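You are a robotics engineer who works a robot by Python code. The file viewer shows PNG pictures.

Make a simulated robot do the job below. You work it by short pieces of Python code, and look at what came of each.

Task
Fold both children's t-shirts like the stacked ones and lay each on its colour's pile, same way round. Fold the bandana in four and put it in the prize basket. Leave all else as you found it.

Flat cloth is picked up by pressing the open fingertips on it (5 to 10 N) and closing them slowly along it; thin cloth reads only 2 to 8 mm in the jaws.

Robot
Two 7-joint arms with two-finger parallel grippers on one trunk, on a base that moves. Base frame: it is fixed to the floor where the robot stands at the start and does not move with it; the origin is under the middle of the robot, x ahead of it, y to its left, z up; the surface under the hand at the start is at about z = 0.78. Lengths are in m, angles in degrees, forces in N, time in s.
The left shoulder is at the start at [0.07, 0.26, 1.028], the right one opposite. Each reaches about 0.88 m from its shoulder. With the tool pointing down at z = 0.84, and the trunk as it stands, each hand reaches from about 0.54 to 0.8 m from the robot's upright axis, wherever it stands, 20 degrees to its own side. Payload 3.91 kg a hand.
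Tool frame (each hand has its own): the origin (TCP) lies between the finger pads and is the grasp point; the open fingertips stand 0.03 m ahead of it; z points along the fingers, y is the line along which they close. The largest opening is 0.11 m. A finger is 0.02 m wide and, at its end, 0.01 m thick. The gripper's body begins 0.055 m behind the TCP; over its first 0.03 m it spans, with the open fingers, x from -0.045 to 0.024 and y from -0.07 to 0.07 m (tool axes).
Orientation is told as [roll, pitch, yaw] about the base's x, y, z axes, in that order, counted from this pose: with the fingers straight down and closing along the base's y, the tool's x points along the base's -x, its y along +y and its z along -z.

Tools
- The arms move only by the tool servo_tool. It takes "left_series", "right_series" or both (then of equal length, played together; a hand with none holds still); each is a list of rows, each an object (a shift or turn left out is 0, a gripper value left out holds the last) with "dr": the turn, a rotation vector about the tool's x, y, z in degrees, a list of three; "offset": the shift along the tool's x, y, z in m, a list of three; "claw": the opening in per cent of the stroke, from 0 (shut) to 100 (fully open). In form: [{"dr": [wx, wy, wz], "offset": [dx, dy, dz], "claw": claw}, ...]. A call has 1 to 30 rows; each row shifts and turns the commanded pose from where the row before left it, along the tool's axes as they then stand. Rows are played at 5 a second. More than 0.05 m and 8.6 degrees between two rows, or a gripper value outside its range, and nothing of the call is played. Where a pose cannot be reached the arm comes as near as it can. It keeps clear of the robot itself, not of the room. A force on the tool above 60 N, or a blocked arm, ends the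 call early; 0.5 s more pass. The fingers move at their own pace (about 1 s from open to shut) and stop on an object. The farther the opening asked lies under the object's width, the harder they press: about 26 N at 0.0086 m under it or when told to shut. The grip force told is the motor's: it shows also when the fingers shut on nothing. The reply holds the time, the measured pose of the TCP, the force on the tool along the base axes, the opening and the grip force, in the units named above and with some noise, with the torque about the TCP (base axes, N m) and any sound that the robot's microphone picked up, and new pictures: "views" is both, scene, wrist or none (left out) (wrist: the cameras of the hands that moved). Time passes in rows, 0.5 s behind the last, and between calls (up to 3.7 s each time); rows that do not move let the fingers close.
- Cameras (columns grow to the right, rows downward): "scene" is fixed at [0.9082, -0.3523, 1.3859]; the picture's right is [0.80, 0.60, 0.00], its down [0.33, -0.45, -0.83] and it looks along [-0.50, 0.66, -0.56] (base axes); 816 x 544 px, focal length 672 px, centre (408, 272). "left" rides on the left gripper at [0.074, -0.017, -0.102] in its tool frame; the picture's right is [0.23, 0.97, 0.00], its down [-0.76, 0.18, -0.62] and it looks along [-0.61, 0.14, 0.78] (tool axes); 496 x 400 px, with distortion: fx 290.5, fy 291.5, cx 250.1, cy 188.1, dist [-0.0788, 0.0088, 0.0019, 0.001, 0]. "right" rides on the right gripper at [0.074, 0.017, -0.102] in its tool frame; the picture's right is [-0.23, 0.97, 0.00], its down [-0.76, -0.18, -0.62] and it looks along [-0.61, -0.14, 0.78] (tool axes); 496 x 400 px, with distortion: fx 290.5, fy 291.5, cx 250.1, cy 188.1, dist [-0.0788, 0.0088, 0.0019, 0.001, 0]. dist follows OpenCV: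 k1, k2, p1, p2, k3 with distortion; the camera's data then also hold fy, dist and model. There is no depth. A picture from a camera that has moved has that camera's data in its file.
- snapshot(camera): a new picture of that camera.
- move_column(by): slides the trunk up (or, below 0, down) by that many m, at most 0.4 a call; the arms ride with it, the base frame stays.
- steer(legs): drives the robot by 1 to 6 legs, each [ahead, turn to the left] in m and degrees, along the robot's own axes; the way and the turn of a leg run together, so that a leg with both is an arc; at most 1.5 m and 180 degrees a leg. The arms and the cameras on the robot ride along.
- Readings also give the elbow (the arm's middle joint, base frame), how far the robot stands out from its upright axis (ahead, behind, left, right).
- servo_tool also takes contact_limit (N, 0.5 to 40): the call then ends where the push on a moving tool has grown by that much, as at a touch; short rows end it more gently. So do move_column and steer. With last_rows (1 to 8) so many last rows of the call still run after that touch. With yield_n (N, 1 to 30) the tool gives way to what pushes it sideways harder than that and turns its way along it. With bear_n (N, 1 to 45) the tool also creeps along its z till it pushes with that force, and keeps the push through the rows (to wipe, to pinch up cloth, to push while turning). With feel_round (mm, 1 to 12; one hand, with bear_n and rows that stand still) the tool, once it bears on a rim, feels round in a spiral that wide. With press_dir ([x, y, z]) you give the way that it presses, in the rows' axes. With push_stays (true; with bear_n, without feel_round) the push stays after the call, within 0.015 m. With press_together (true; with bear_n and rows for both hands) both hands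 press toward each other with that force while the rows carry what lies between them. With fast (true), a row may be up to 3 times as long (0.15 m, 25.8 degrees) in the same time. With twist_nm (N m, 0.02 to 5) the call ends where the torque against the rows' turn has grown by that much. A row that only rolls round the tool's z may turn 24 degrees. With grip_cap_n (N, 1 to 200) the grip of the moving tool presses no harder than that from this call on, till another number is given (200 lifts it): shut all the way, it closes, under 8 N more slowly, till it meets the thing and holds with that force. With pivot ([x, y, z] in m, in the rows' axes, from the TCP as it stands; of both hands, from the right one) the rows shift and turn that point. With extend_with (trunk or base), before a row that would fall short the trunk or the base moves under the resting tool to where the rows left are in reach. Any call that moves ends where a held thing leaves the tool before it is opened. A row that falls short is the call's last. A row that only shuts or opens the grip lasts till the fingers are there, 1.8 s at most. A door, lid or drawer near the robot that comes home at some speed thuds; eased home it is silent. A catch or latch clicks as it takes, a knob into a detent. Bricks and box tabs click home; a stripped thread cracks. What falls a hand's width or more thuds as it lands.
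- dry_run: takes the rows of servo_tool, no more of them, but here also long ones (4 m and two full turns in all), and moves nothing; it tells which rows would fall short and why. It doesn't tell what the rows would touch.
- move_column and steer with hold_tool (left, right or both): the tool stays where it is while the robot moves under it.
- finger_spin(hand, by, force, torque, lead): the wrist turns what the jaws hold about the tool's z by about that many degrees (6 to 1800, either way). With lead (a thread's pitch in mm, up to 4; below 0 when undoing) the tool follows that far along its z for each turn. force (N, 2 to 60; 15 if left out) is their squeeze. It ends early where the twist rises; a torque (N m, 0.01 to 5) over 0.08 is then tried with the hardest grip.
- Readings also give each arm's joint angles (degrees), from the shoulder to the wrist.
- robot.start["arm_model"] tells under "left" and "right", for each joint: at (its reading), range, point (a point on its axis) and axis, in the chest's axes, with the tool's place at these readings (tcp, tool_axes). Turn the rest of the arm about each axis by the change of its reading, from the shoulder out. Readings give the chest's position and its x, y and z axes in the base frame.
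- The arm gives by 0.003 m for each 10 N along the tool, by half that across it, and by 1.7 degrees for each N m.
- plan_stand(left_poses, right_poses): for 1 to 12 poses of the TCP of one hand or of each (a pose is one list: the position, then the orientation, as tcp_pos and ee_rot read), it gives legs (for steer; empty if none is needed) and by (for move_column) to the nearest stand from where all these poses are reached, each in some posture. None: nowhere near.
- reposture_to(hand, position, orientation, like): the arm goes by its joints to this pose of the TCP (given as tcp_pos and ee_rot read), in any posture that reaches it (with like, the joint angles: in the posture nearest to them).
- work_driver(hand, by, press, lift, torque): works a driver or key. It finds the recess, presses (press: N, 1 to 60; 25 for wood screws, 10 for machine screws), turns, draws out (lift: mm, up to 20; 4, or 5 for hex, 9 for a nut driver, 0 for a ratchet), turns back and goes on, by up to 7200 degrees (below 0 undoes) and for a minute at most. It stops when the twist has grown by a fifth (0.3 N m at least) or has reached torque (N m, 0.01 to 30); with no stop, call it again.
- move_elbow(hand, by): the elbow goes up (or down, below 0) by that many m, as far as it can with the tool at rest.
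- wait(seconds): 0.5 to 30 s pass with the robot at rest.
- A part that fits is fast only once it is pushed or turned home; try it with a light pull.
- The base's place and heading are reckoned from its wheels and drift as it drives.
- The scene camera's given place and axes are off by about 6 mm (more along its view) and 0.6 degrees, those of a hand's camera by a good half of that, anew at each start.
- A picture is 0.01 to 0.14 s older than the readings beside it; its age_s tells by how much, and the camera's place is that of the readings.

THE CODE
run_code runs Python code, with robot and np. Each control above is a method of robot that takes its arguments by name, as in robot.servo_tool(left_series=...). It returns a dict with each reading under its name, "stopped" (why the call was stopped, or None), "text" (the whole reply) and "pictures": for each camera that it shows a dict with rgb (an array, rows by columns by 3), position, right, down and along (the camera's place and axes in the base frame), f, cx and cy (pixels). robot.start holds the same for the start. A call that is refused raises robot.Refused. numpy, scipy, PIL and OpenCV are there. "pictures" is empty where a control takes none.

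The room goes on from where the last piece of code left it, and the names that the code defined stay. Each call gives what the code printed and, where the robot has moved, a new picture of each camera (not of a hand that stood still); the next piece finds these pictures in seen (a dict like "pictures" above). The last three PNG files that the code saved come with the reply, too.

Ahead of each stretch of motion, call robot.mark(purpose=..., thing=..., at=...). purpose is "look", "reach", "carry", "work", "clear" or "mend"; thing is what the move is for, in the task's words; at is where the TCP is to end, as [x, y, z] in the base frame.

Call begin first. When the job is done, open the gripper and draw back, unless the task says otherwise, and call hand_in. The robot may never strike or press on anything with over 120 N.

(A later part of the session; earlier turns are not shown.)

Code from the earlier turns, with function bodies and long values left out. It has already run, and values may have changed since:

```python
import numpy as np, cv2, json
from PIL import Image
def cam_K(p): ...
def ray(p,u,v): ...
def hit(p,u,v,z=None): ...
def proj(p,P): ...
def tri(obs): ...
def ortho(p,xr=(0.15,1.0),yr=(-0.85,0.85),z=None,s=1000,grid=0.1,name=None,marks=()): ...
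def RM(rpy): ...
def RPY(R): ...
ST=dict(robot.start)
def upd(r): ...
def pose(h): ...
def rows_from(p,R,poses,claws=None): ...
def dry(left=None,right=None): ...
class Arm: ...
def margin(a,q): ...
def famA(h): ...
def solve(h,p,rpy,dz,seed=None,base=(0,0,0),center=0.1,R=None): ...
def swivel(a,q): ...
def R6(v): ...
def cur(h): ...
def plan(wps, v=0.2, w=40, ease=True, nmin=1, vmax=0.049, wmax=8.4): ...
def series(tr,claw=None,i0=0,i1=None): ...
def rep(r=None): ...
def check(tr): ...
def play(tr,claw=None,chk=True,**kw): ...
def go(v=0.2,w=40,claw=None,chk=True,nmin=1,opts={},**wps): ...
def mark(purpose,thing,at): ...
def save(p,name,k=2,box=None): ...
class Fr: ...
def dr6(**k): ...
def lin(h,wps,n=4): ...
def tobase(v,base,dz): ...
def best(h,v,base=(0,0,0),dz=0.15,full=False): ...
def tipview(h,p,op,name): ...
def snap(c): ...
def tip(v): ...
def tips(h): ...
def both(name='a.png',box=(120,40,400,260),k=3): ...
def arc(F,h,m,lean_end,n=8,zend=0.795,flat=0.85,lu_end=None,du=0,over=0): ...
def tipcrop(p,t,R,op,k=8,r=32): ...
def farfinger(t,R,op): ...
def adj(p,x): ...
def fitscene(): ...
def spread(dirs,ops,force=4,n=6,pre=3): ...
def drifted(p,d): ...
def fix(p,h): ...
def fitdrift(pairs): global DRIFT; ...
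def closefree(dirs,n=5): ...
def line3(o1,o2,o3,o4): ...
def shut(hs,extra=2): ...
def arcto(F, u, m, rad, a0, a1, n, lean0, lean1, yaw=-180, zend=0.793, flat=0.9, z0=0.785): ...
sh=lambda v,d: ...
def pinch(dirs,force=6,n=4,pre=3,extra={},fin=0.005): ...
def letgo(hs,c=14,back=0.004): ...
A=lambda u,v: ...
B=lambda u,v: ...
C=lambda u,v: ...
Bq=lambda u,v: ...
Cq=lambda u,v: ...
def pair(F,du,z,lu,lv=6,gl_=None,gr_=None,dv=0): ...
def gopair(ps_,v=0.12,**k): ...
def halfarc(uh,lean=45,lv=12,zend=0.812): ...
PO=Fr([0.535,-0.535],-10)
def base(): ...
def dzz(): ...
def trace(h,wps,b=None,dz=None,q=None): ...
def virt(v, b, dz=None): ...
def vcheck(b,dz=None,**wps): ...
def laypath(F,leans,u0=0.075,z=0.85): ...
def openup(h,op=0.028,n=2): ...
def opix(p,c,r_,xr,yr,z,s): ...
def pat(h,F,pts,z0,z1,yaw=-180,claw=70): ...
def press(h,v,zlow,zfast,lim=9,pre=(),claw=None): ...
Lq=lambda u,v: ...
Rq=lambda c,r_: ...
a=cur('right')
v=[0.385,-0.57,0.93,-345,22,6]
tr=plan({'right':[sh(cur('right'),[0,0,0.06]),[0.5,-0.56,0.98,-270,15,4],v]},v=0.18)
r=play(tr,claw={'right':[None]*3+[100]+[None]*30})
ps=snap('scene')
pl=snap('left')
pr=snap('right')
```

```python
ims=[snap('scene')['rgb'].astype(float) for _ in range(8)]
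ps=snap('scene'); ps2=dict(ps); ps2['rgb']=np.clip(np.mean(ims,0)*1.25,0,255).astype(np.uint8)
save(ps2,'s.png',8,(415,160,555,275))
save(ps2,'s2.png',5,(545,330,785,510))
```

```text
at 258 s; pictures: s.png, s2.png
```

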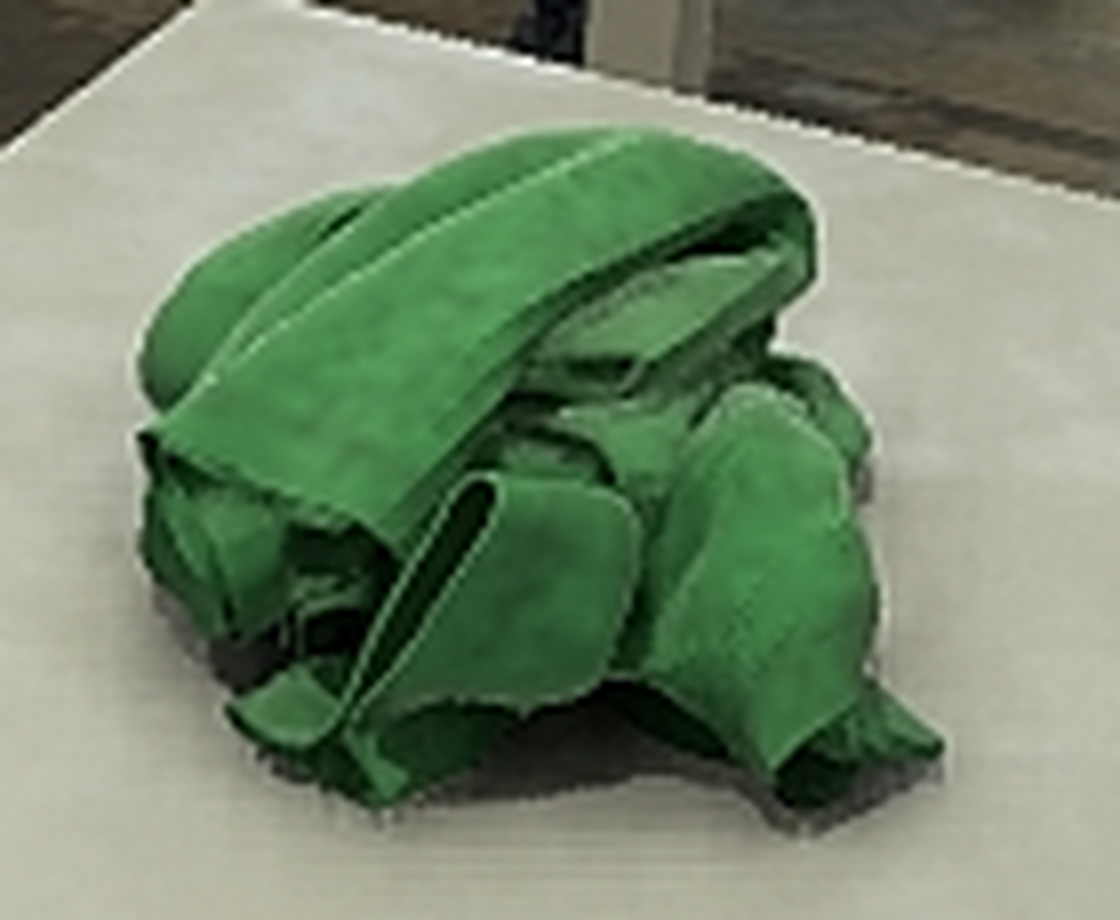

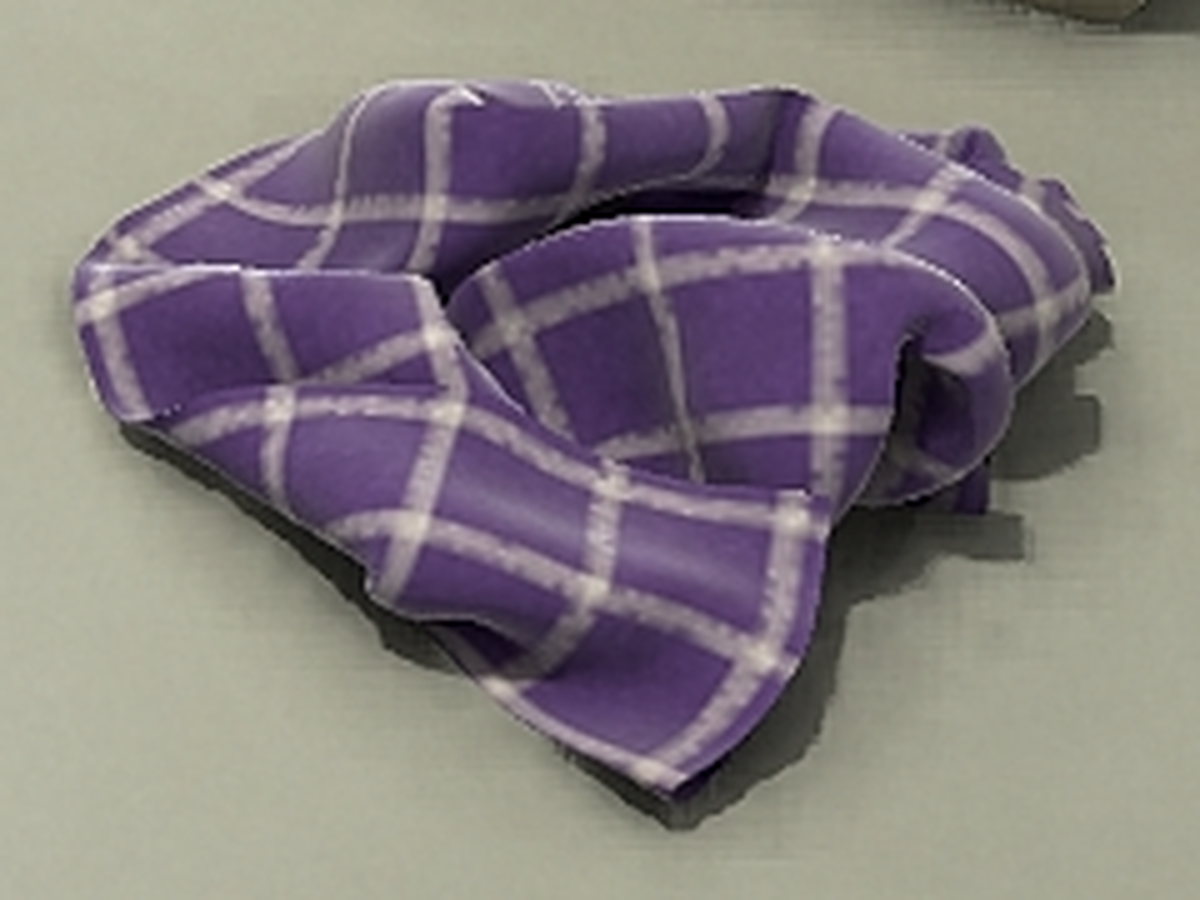

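```python
for uv in [(150,430),(390,550),(800,800),(940,750),(480,480),(380,800)]:
    u,v=415+uv[0]/8-.5,160+uv[1]/8-.5
    print(uv,[hit(ps,u,v,z).round(3) for z in (0.79,0.82,0.85)])
w=[[0.50,0.20,1.04,-125,0,-12],[0.46,0.47,0.99,-150,5,0]]
trace('left',w)
print(check(plan({'left':w},v=0.25)))
```

```text
(150, 430) [array([0.301, 0.528, 0.79 ]), array([0.332, 0.484, 0.82 ]), array([0.363, 0.44 , 0.85 ])]
(390, 550) [array([0.374, 0.517, 0.79 ]), array([0.401, 0.474, 0.82 ]), array([0.428, 0.43 , 0.85 ])]
(800, 800) [array([0.495, 0.485, 0.79 ]), array([0.516, 0.443, 0.82 ]), array([0.537, 0.401, 0.85 ])]
(940, 750) [array([0.508, 0.519, 0.79 ]), array([0.528, 0.476, 0.82 ]), array([0.549, 0.432, 0.85 ])]
(480, 480) [array([0.372, 0.555, 0.79 ]), array([0.4 , 0.51, 0.82]), array([0.427, 0.464, 0.85 ])]
(380, 800) [array([0.428, 0.433, 0.79 ]), array([0.452, 0.393, 0.82 ]), array([0.477, 0.354, 0.85 ])]
[   0.5     0.2     1.04 -125.      0.    -12.  ] q [ 120.   25. -115.  102.  -61.   28.   39.] m 23 err 0.0 elbow [0.33 0.43 1.34]
[   0.46    0.47    0.99 -150.      5.      0.  ] q [ 122.   52. -126.  103.  -72.   13.  -19.] m 12 err 0.0 elbow [0.22 0.57 1.3 ]
every row is in reach
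at 258 s; pictures: scene
```

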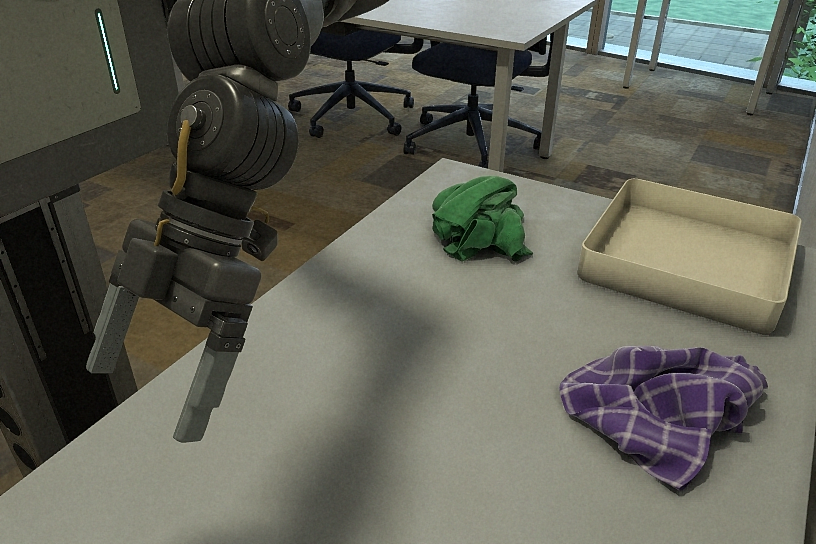

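```python
w=[[0.50,0.20,1.04,-130,0,-12],[0.44,0.52,0.98,-175,10,0]]
mark('reach','green t-shirt',w[-1])
r=go(v=0.28,w=50,left=w); rep(r)
pl=snap('left'); save(pl,'l.png',2.5); pl1=pl
```

```text
left [   0.44     0.52     0.98  -174.806   10.167   -0.268] F [0.2, -0.1, 0.2] op 0.1097 g 0.0 q [125.3, 61.6, -129.8, 104.5, -69.6, 8.2, -50.4]
right [   0.385   -0.571    0.929 -344.66    21.841    6.188] F [0.6, 0.3, 0.1] op 0.11 g 0.1 q [-50.4, 72.5, 64.8, 113.5, -83.7, -4.3, 87.9]
t 261.9 base [-0.0091, -0.0046, 6.0] chest [-0.012, -0.0025, 1.1791] stopped None
  > left joints allow a turn about the tool's z of: [120.0, -220.0]
at 262 s; pictures: scene, left, l.png
```

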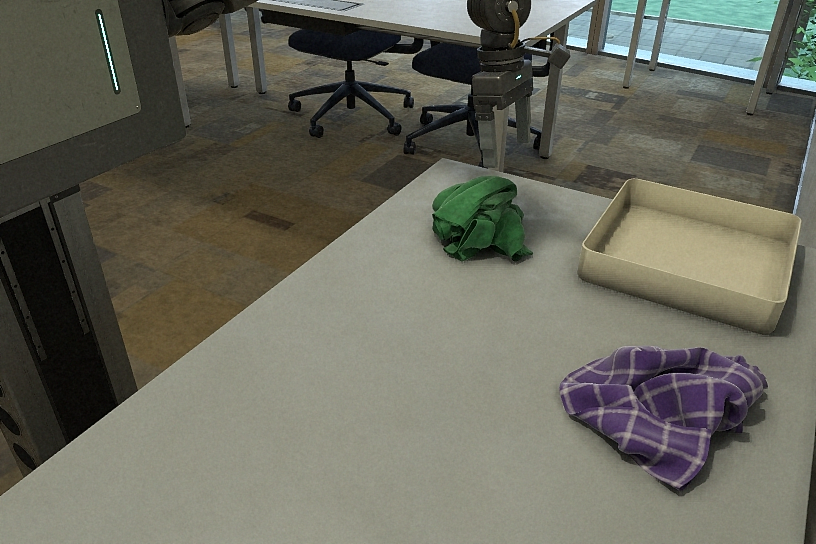

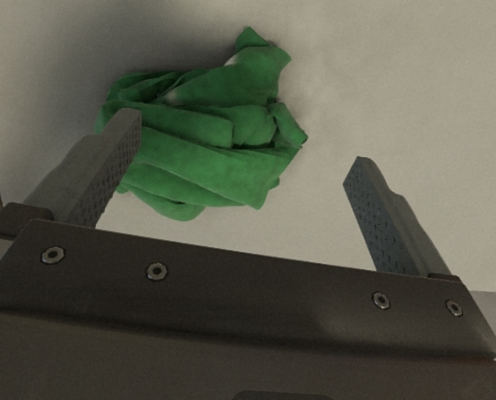

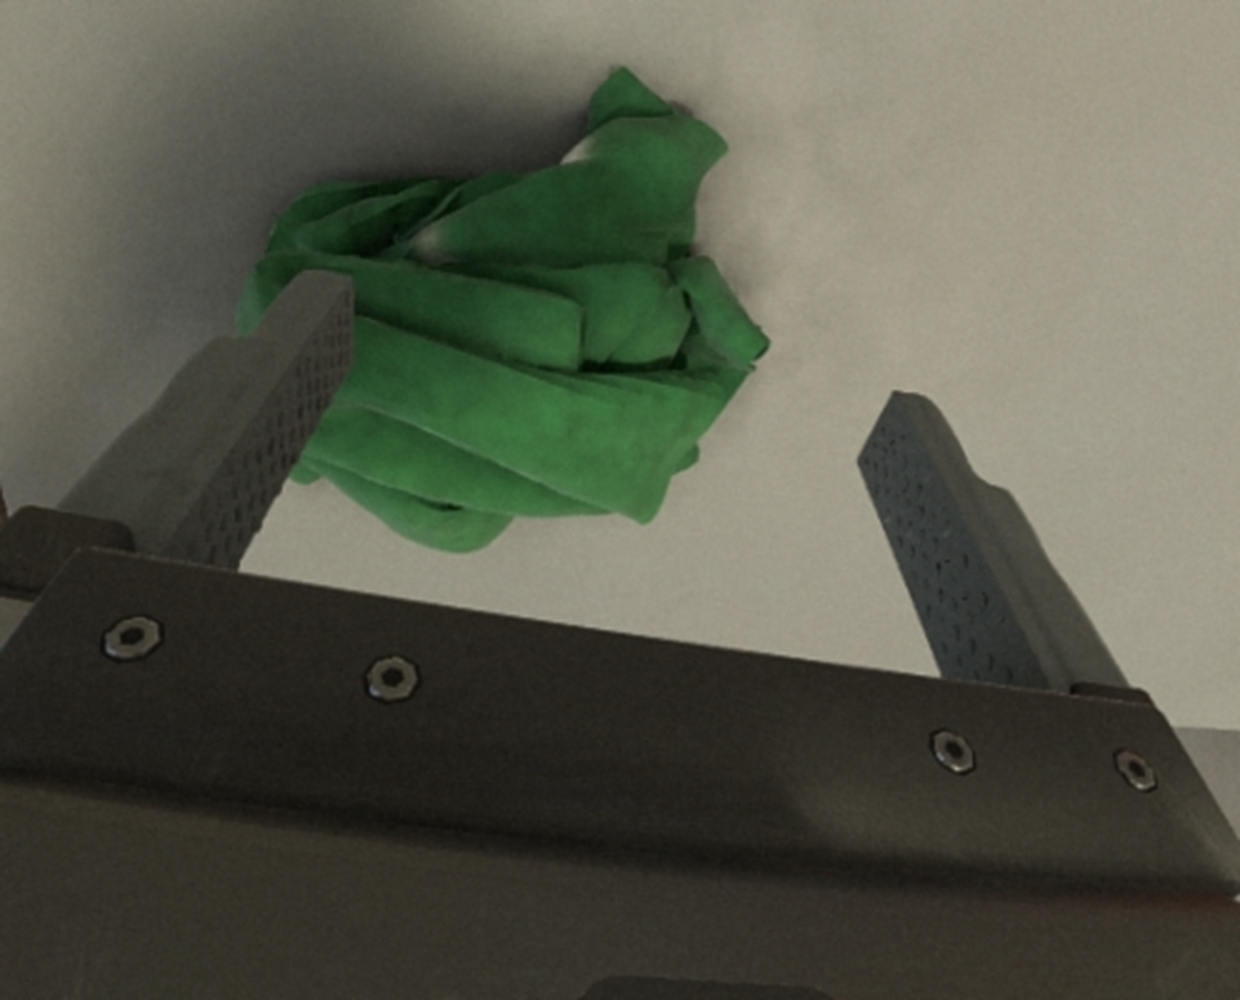

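```python
def avg(c,n=6,g=1.0):
    ps_=[snap(c) for _ in range(n)];p=dict(ps_[-1]);p['rgb']=np.clip(np.mean([q['rgb'].astype(float) for q in ps_],0)*g,0,255).astype(np.uint8);return p
pl=avg('left',6,1.5); save(pl,'l.png',5,(85,15,325,235))
ps=avg('scene',6,1.25)
S8=lambda a,b:(415+a/8-.5,160+b/8-.5); L=lambda a,b:(a/2.5-.5,b/2.5-.5)
for a,b in [((150,430),(648,521)),((390,550),(718,392)),((940,750),(622,68)),((780,775),(726,146)),((380,800),(768,345)),((230,710),(695,462))]:
    print(a,b,tri([(ps,*S8(*a)),(pl,*L(*b))]))
print(ST['time'])
```

```text
(150, 430) (648, 521) (array([0.34271551, 0.46919198, 0.83001812]), [8.913258773918802e-05, 8.913258773905336e-05])
(390, 550) (718, 392) (array([0.40735286, 0.46180734, 0.82822506]), [0.0009438590028677966, 0.0009438590028675106])
(940, 750) (622, 68) (array([0.50399423, 0.53011157, 0.78298897]), [0.0009503238584404312, 0.0009503238584405354])
(780, 775) (726, 146) (array([0.49066135, 0.4845386 , 0.79457612]), [0.0005584376729391088, 0.0005584376729389651])
(380, 800) (768, 345) (array([0.4226574 , 0.43621138, 0.78752479]), [0.002663250903345757, 0.0026632509033457674])
(230, 710) (695, 462) (array([0.36754021, 0.44995901, 0.78729904]), [0.011163203364255286, 0.011163203364255228])
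261.9
at 262 s; pictures: l.png
```

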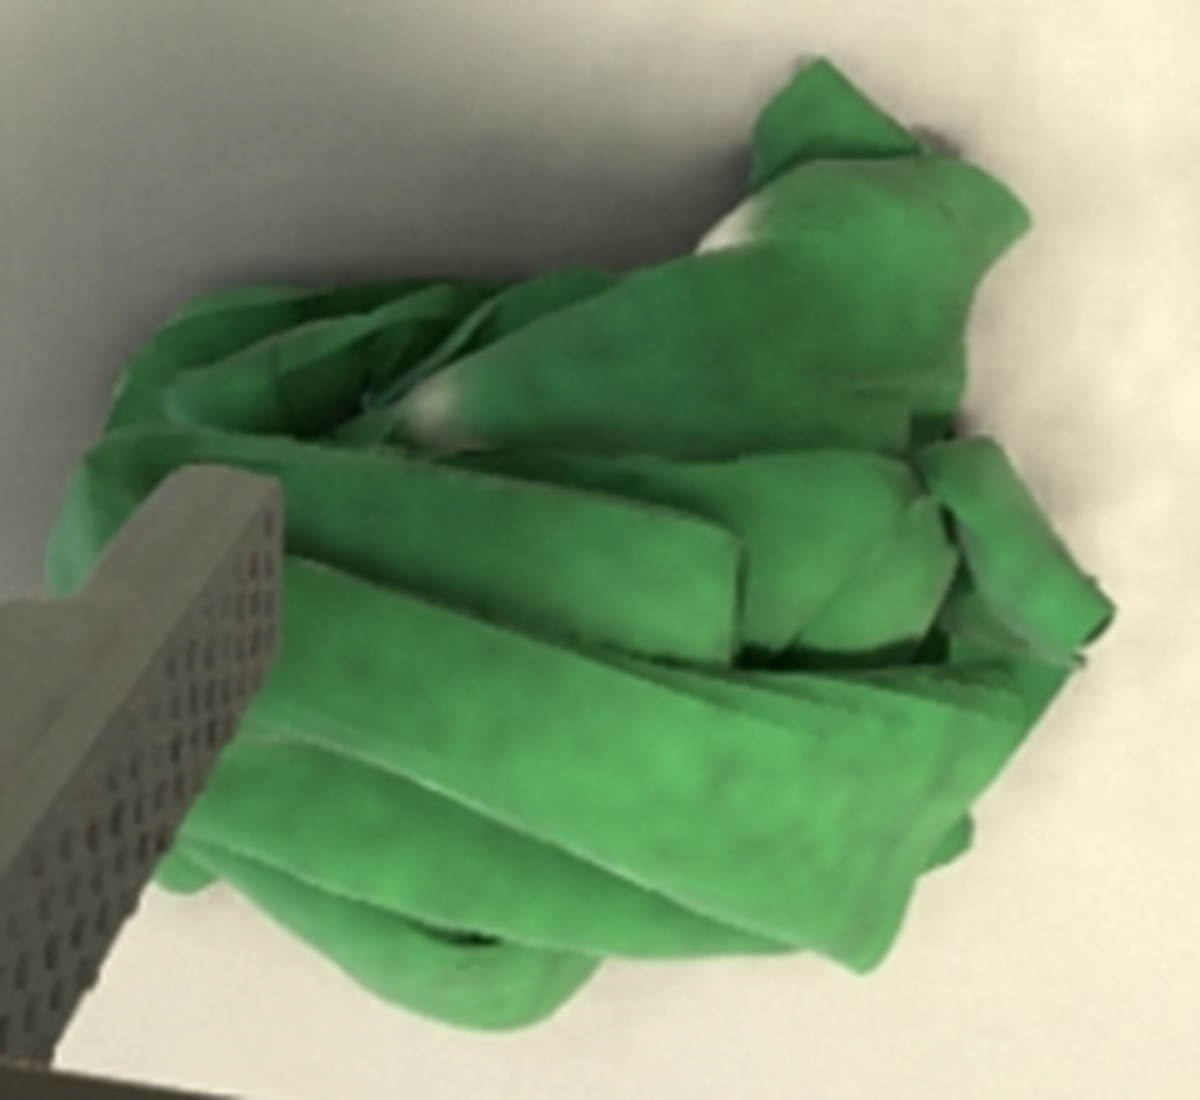

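```python
print(ST['text'])
az=np.radians(60);d=np.array([np.cos(az),np.sin(az)])
g=np.r_[0.350,0.473,0.824,-210,35*d]
G=tip(g);pre=sh(G,-0.06*R6(G)[:,2]+[0,0,0.01])
trace('left',[pre,G])
for z,yaw,lx,ly in [(1.42,-180,45,0),(1.42,-180,60,-20),(1.42,-180,20,-50),(1.42,-180,0,0),(1.42,-120,30,-40),(1.42,-210,30,-40),(1.42,-180,0,-60)]:
    for dz in (0.15,0.3,0.4):
        print(z,yaw,lx,ly,dz,best('left',[0.55,0.15,z,yaw,lx,ly],base(),dz,True)[0].__round__(),np.degrees(best('left',[0.55,0.15,z,yaw,lx,ly],base(),dz,True)[1]).round() if best('left',[0.55,0.15,z,yaw,lx,ly],base(),dz,True)[1] is not None else None)
```

```text
time: 261.9
left_tcp_pos: [0.4399, 0.5202, 0.9797]
left_ee_rot: [1.2, 10.1, -174.7]
left_wrist_force: [0.2, -0.1, 0.2]
left_moment: [0.0, 0.03, 0.0]
left_opening: 0.1097
left_grip_force: 0.0
left_joint angles: [125.3, 61.6, -129.8, 104.5, -69.6, 8.2, -50.4]
left_elbow: [0.173, 0.601, 1.279]
right_tcp_pos: [0.3851, -0.5708, 0.9291]
right_ee_rot: [0.2, -22.7, 15.3]
right_wrist_force: [0.6, 0.3, 0.1]
right_moment: [-0.04, 0.08, -0.01]
right_opening: 0.11
right_grip_force: 0.1
right_joint angles: [-50.4, 72.5, 64.8, 113.5, -83.7, -4.3, 87.9]
right_elbow: [0.063, -0.627, 1.113]
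left joints allow a turn about the tool's z of: [120.0, -220.0]
trunk travel left (down, up): [-0.69, 0.25]
robot x, y, heading: [-0.0091, -0.0046, 6.0]
stands out: [0.58, 0.28, 0.66, 0.69]
chest position: [-0.012, -0.0025, 1.1791]
chest axes: [[0.9948, 0.1014, 0.0001], [-0.1014, 0.9948, 0.0003], [-0.0001, -0.0003, 1.0]]
[   0.32    0.43    0.91 -210.     17.5    30.31] q [ 112.   28. -146.  143.  -81.  -31.  -13.] m 1 err 0.019 elbow [0.34 0.46 1.28]
[   0.34    0.46    0.85 -210.     17.5    30.31] q [ 102.   34. -146.  136.  -82.  -42.  -18.] m 1 err 0.0 elbow [0.33 0.49 1.22]
1.42 -180 45 0 0.15 14 [ 156.    8. -116.   77.  -68.   27.  -24.]
1.42 -180 45 0 0.3 18 [ 144.   15. -110.  104.  -66.    5.   -6.]
1.42 -180 45 0 0.4 19 [ 135.   15. -112.  114.  -65.   -9.    3.]
1.42 -180 60 -20 0.15 21 [145.  27. -95.  97. -63.   1. -14.]
1.42 -180 60 -20 0.3 24 [132.  31. -97. 119. -60. -20.  -4.]
1.42 -180 60 -20 0.4 18 [ 121.   31. -101.  126.  -57.  -35.   -3.]
1.42 -180 20 -50 0.15 33 [137.  27. -98.  70. -50.  52. -13.]
1.42 -180 20 -50 0.3 36 [119.  37. -88.  94. -48.  31. -12.]
1.42 -180 20 -50 0.4 40 [108.  41. -88. 103. -44.  20. -16.]
1.42 -180 0 0 0.15 -65 [ 155.   -9. -146.   54.  -70.   88.  -42.]
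1.42 -180 0 0 0.3 -3 [ 143.  -10. -146.   57.  -72.   77.  -45.]
1.42 -180 0 0 0.4 14 [ 137.   -0. -133.   75.  -62.   56.  -25.]
1.42 -120 30 -40 0.15 28 [141.  26. -98.  75. -56.  40.  43.]
1.42 -120 30 -40 0.3 30 [123.  36. -89. 100. -54.  18.  47.]
1.42 -120 30 -40 0.4 34 [111.  39. -88. 109. -50.   6.  45.]
1.42 -210 30 -40 0.15 28 [ 142.   26. -100.   76.  -54.   41.  -46.]
1.42 -210 30 -40 0.3 33 [125.  36. -92. 100. -51.  19. -42.]
1.42 -210 30 -40 0.4 35 [113.  39. -91. 109. -48.   7. -45.]
1.42 -180 0 -60 0.15 37 [ 133.   24. -103.   59.  -38.   75.   -1.]
1.42 -180 0 -60 0.3 41 [116.  34. -91.  81. -43.  54.  -9.]
1.42 -180 0 -60 0.4 43 [105.  38. -89.  89. -41.  45. -15.]
at 262 s; pictures: none, as the robot has not moved
```

```python
for azd,ln in [(60,25),(60,15),(80,35),(80,25),(80,15),(90,30),(100,30),(70,20),(30,20),(0,20),(70,0)]:
    d=np.array([np.cos(np.radians(azd)),np.sin(np.radians(azd))])
    g=np.r_[0.350,0.473,0.824,azd-270,ln*d];G=tip(g);pre=sh(G,-0.04*R6(G)[:,2]+[0,0,0.0])
    print(azd,ln,[ (best('left',G,base(),dz),best('left',pre,base(),dz)) for dz in (0.15,0.25)])
```

```text
60 25 [(6, 2), (15, 9)]
60 15 [(12, 10), (20, 16)]
80 35 [(1, 1), (1, 1)]
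80 25 [(4, 2), (12, 7)]
80 15 [(11, 11), (17, 15)]
90 30 [(1, 1), (6, 3)]
100 30 [(1, 1), (7, 4)]
70 20 [(11, 7), (16, 14)]
30 20 [(11, 5), (23, 16)]
0 20 [(14, 9), (25, 19)]
70 0 [(13, 10), (23, 19)]
at 262 s; pictures: none, as the robot has not moved
```

```python
az=np.radians(60);d=np.array([np.cos(az),np.sin(az)])
g=np.r_[0.350,0.473,0.824,-210,30*d];G=tip(g);pre=sh(G,-0.04*R6(G)[:,2]+[0,0,0.005])
mark('reach','green t-shirt hem corner',G)
r=upd(robot.move_column(by=0.13,hold_tool='left')); rep(r)
trace('left',[pre,G])
r=go(v=0.18,claw={'left':0.032/0.0011},left=[pre]); rep(r)
pl=avg('left',5,1.4); save(pl,'l.png',2.5)
ps=avg('scene',5,1.25); save(ps,'s.png',7,(400,130,560,275))
```

```text
left [   0.44     0.52     0.979 -174.978    9.94    -0.021] F [0.2, -0.1, 0.2] op 0.1097 g 0.0 q [107.4, 60.1, -132.8, 100.7, -53.0, -1.8, -52.4]
right [   0.385   -0.571    1.059 -344.66    21.745    6.162] F [0.8, 0.2, -0.2] op 0.11 g 0.1 q [-50.7, 72.5, 64.8, 113.5, -83.4, -4.3, 87.8]
t 264.5 base [-0.0091, -0.0046, 6.0] chest [-0.0119, -0.0022, 1.3094] stopped None
[   0.33    0.44    0.89 -210.     15.     25.98] q [  87.   38. -139.  125.  -75.  -48.  -31.] m 8 err 0.0 elbow [0.32 0.51 1.27]
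[   0.34    0.46    0.85 -210.     15.     25.98] q [  77.   45. -128.  116.  -70.  -52.  -49.] m 14 err 0.0 elbow [0.28 0.54 1.23]
left [   0.333    0.443    0.89  -210.173   15.169   25.883] F [0.9, -1.3, 0.5] op 0.0316 g 0.0 q [86.3, 38.6, -137.0, 124.7, -76.6, -48.3, -31.4]
right [   0.385   -0.57     1.06  -344.56    21.83     6.226] F [0.8, 0.2, -0.2] op 0.11 g 0.0 q [-51.0, 72.6, 65.1, 113.6, -83.3, -4.3, 87.9]
t 266.4 base [-0.0091, -0.0046, 6.0] chest [-0.0123, -0.0017, 1.3093] stopped None
  > left joints allow a turn about the tool's z of: [140.0, -200.0]
at 266 s; pictures: scene, right, left, l.png, s.png
```

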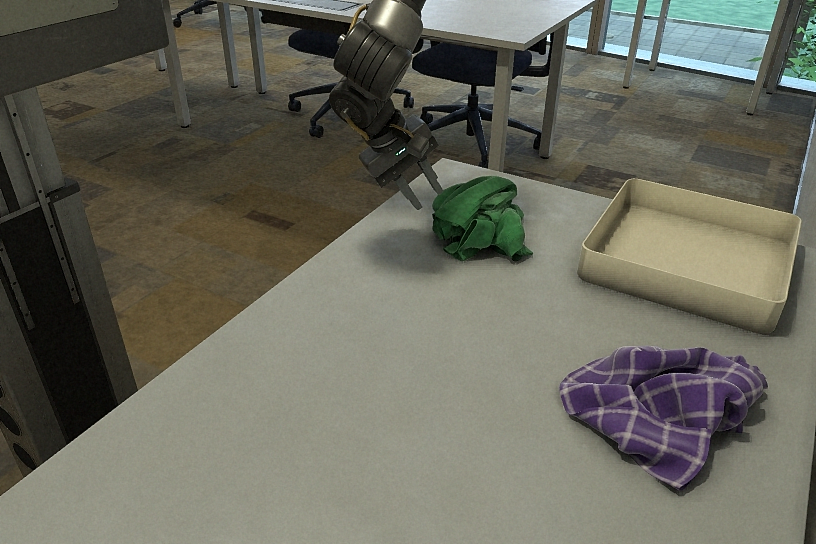

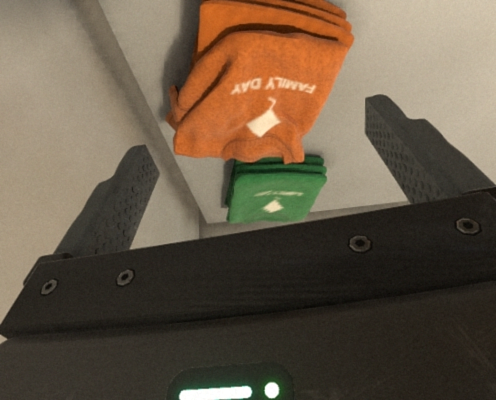

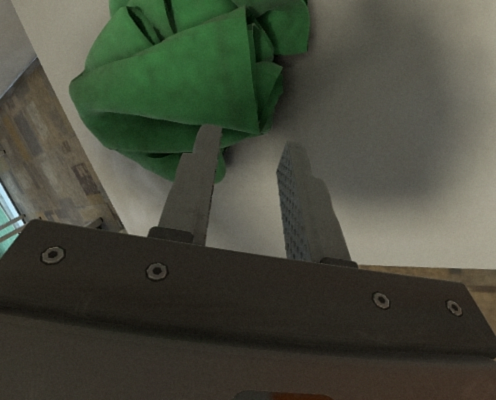

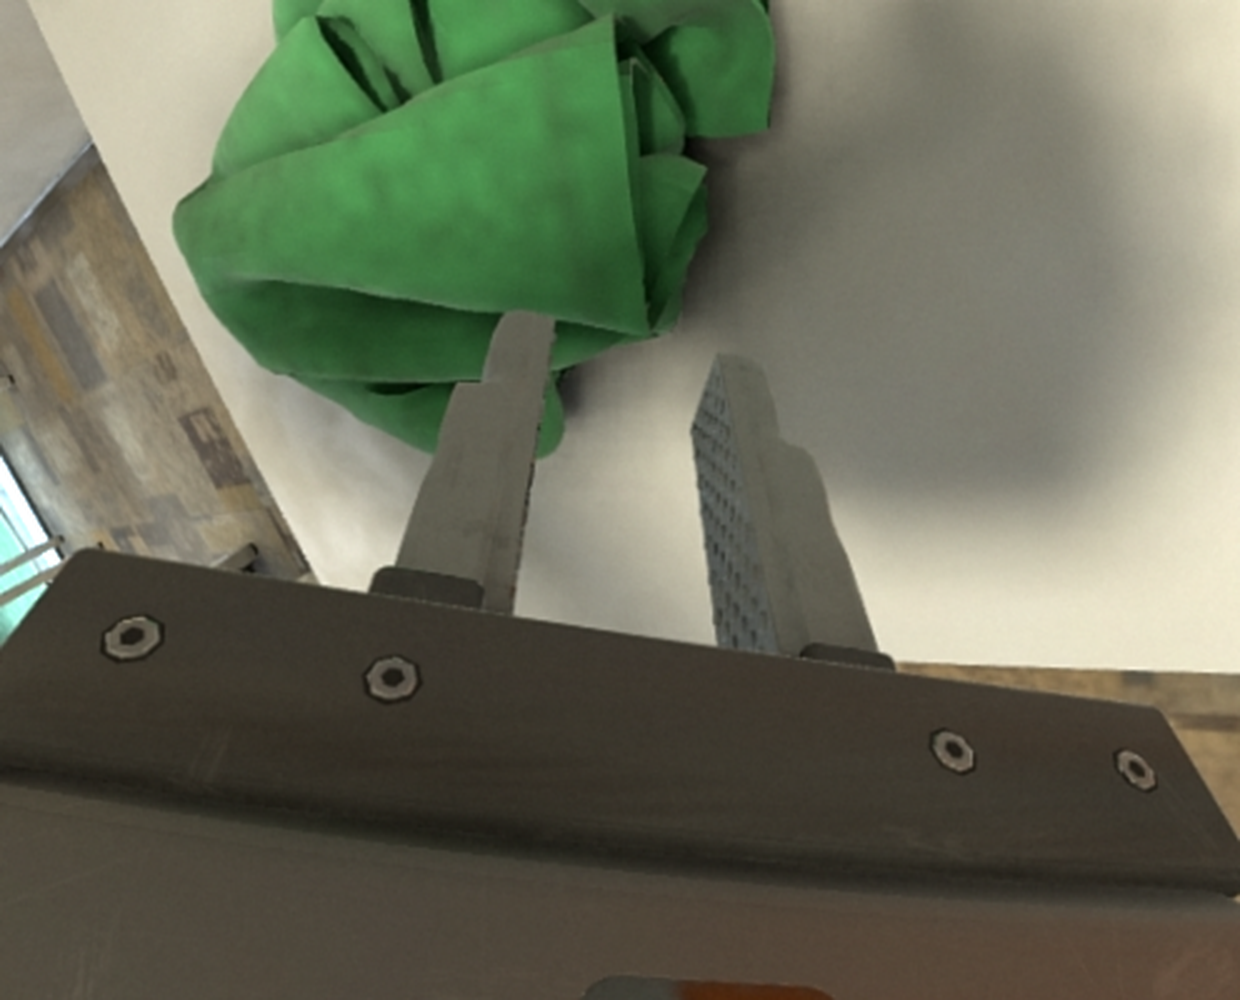

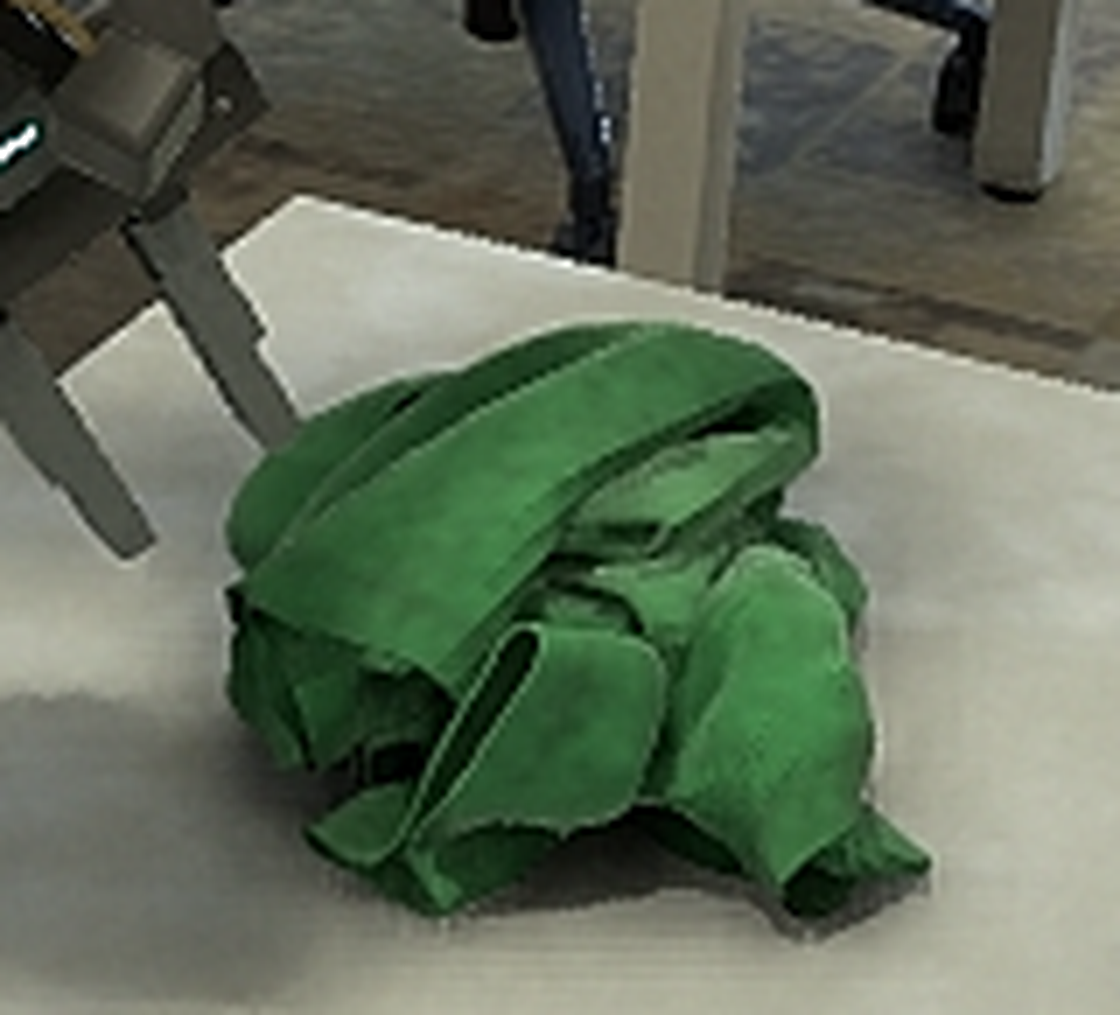

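```python
pl=avg('left',12,1.0)
im=pl['rgb'][0:160,150:330].astype(float)
g_=im[...,1];g_=np.clip((g_-25)/(125-25),0,1)*255
Image.fromarray(g_.astype(np.uint8)).resize((180*7,160*7),Image.BICUBIC).save('l.png')
pl2=pl
print(tri([(pl1,*L(648,521)),(pl,*L(648,332))]),tri([(pl1,*L(718,392)),(pl,*L(612,15))]))
pr_or=fix(seen['right'],'right'); ortho(pr_or,(0.38,0.72),(-0.72,-0.38),z=0.865,s=2500,grid=0.05,name='o.png')
```

```text
(array([0.34150954, 0.46921939, 0.8294326 ]), [0.0008771644746998012, 0.0008771644746997801]) (array([0.40942349, 0.46126154, 0.83113899]), [0.0022872762823504455, 0.0022872762823503744])
at 266 s; pictures: l.png, o.png
```

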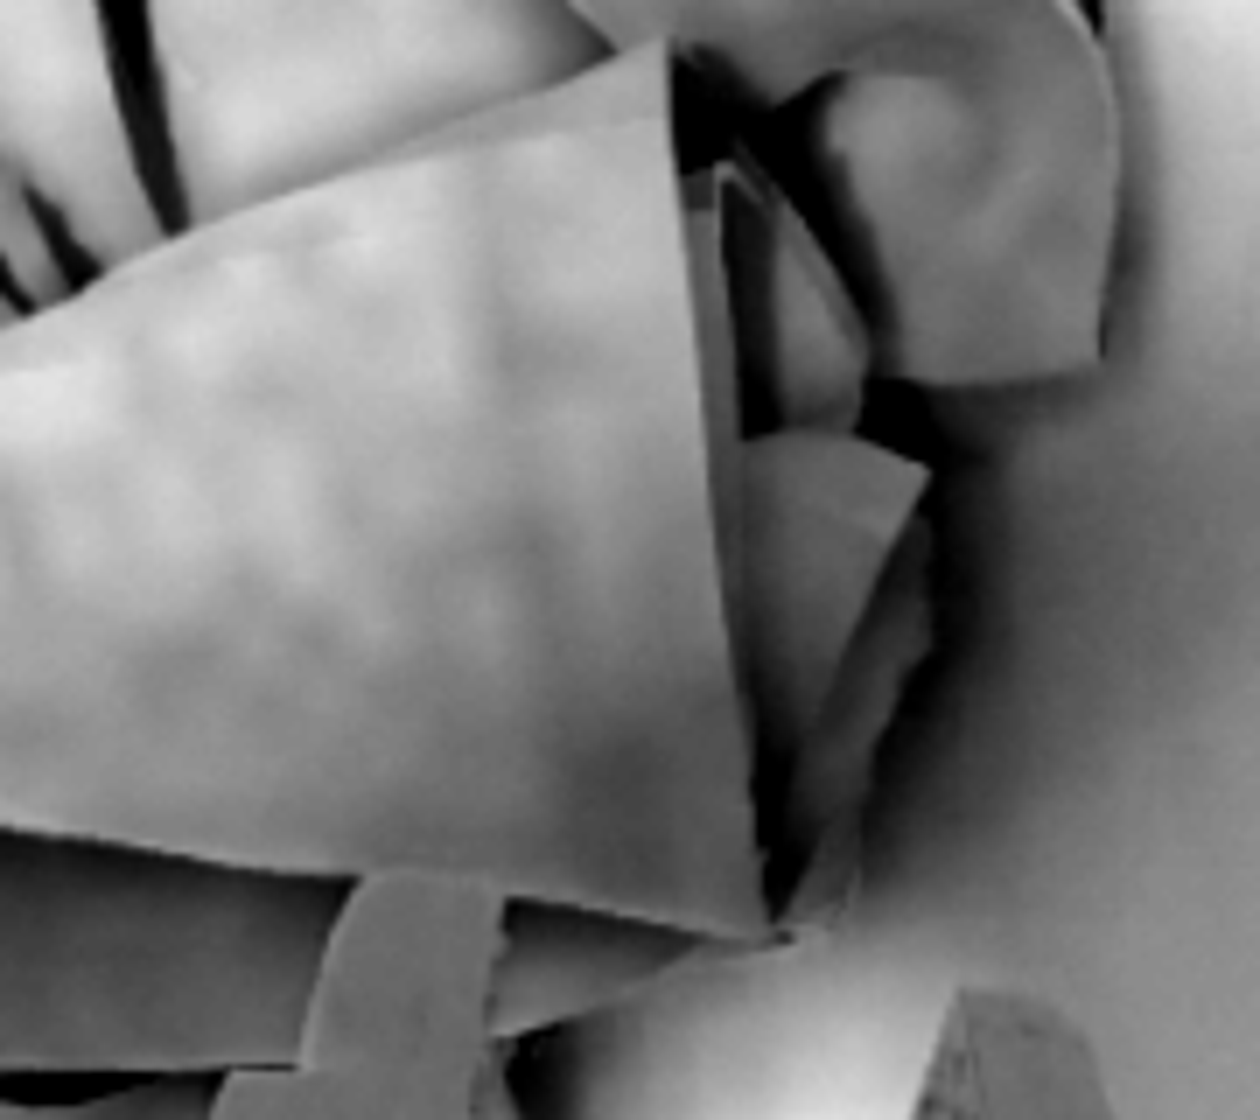

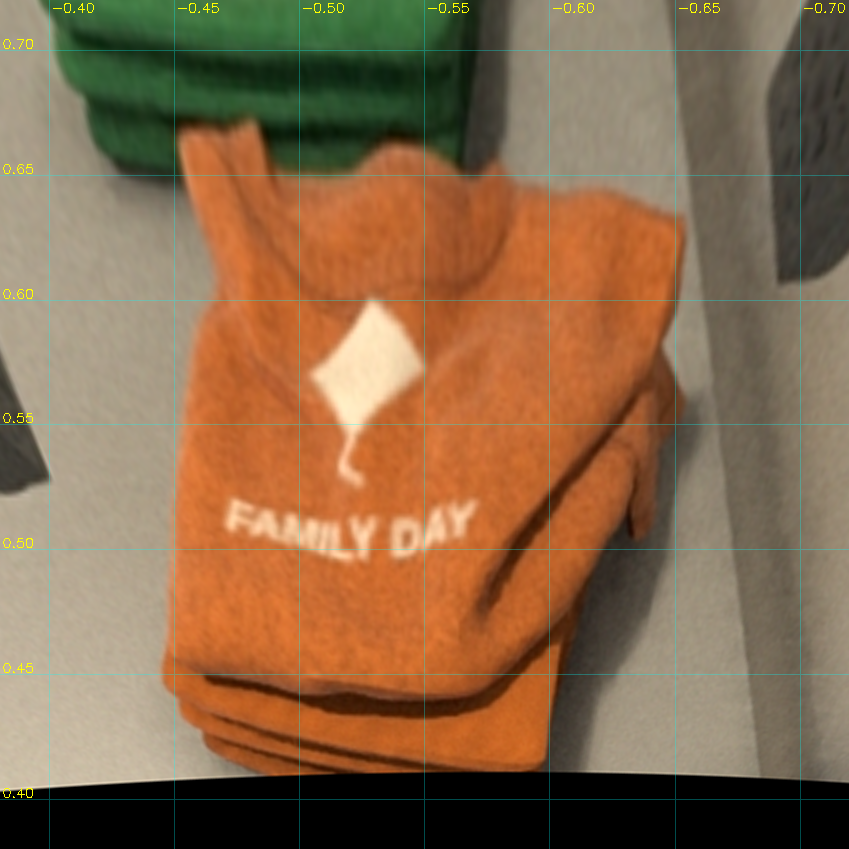

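```python
g=np.r_[0.3505,0.4745,0.8235,-210,30*d];G=tip(g)
r=go(v=0.08,left=[G]); 
pl=avg('left',3,1.4); save(pl,'l0.png',2)
Rg=R6(G);ya=Rg[:,1]*np.sign(Rg[2,1])
r=closefree({'left':ya*0.010}); rep(r)
pl=avg('left',3,1.4); save(pl,'l.png',2)
ps=avg('scene',3,1.25); save(ps,'s.png',7,(400,130,560,275))
```

```text
left [   0.347    0.468    0.854 -209.727   14.785   26.104] F [1.1, -1.4, 0.5] op 0.0024 g 26.1 q [79.4, 45.7, -129.7, 115.0, -68.7, -50.5, -50.2]
right [   0.385   -0.571    1.059 -344.66    21.745    6.162] F [0.9, 0.4, 0.2] op 0.11 g 0.2 q [-51.0, 72.6, 65.1, 113.5, -83.3, -4.3, 87.9]
t 270.7 base [-0.0091, -0.0046, 6.0] chest [-0.0118, -0.0023, 1.3096] stopped None
  > left joints allow a turn about the tool's z of: [120.0, -230.0]
at 271 s; pictures: scene, left, l0.png, l.png, s.png
```

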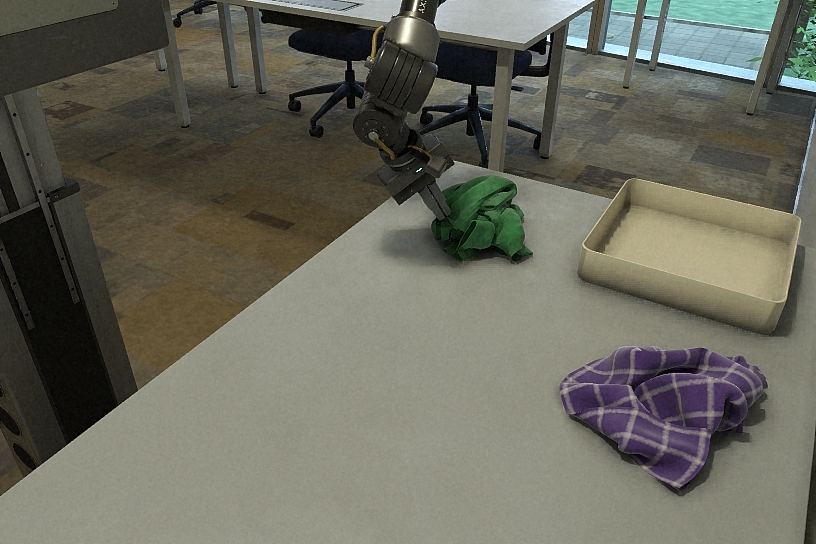

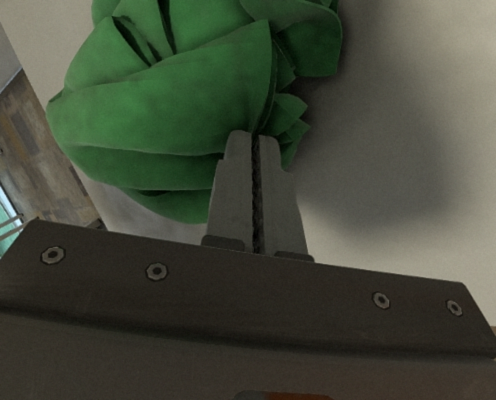

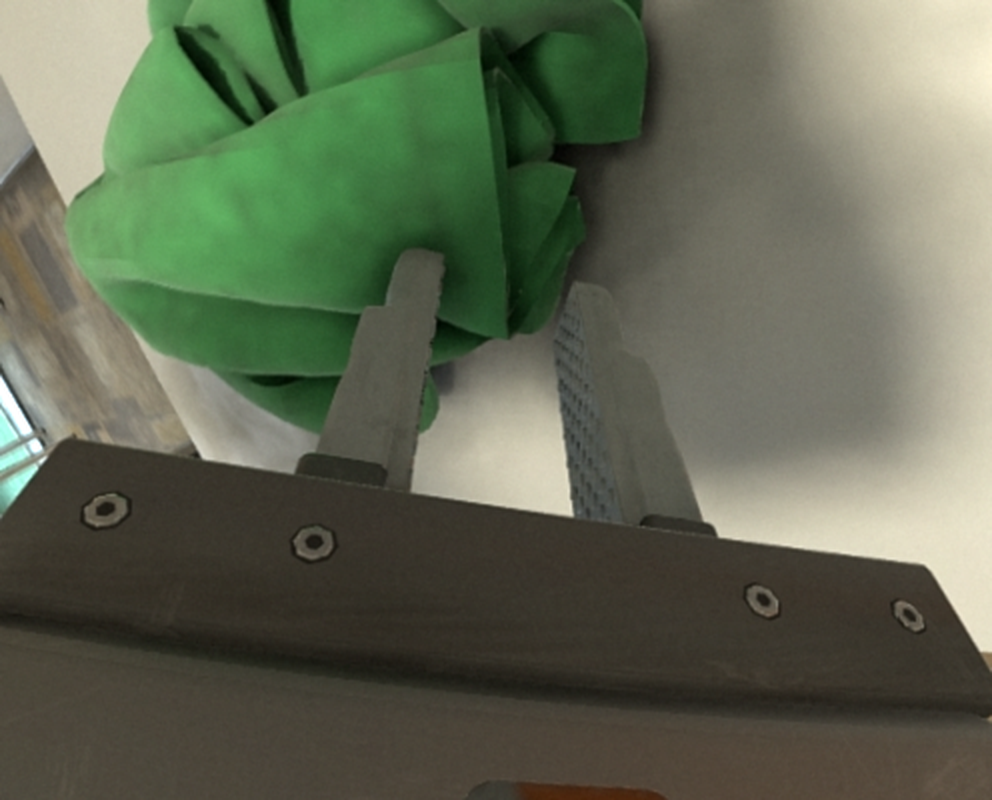

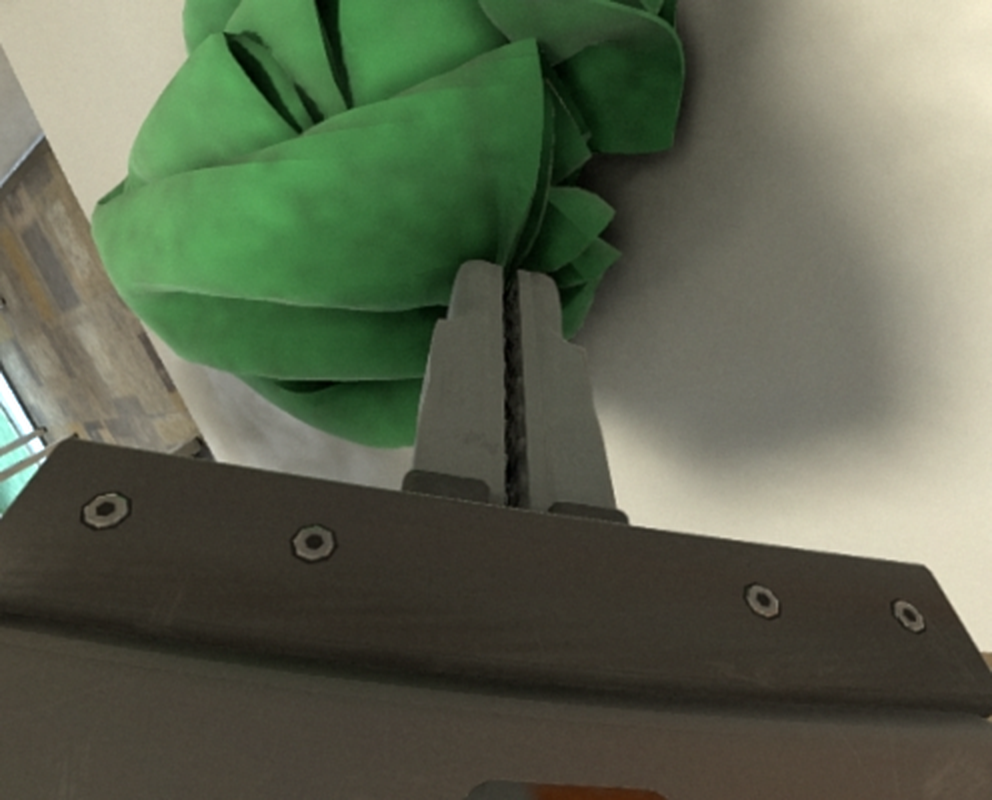

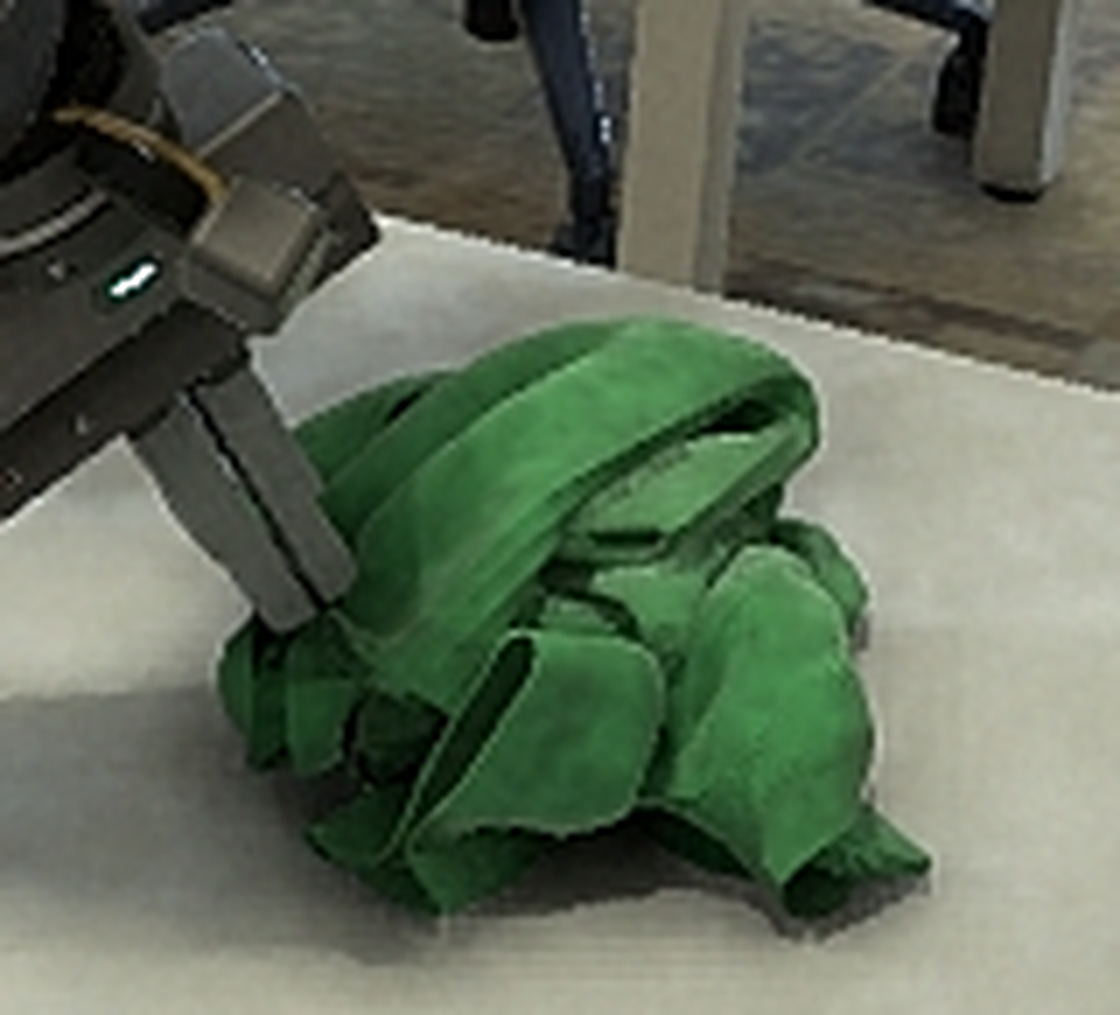

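```python
w=[[0.39,0.47,1.02,-200,10,8],[0.46,0.36,1.24,-190,15,-12],[0.53,0.14,1.36,-180,20,-30]]
trace('left',w)
mark('carry','green t-shirt',w[-1])
r=go(v=0.22,left=w); rep(r)
ps=avg('scene',4,1.25); save(ps,'s.png',2)
```

```text
[   0.39    0.47    1.02 -200.     10.      8.  ] q [ 105.   62. -118.  122.  -74.  -14.  -58.] m 10 err 0.0 elbow [0.2  0.6  1.35]
[   0.46    0.36    1.24 -190.     15.    -12.  ] q [ 130.   52. -111.  114.  -71.   21.  -41.] m 13 err 0.0 elbow [0.2  0.56 1.47]
[   0.53    0.14    1.36 -180.     20.    -30.  ] q [128.  30. -98.  99. -57.  26. -10.] m 27 err 0.0 elbow [0.29 0.45 1.52]
left [   0.528    0.14     1.36  -180.243   19.908  -29.882] F [-0.6, 1.6, 1.5] op 0.002 g 25.6 q [125.7, 29.9, -93.2, 98.8, -61.2, 24.5, -11.6]
right [   0.386   -0.571    1.059 -344.66    21.745    6.162] F [0.9, 0.3, -0.3] op 0.11 g 0.0 q [-51.0, 72.5, 65.0, 113.5, -83.1, -4.3, 87.8]
t 274.6 base [-0.0091, -0.0046, 6.0] chest [-0.0118, -0.0025, 1.3102] stopped None
  > left joints allow a turn about the tool's z of: [170.0, -190.0]
at 277 s; pictures: scene, left, s.png
```

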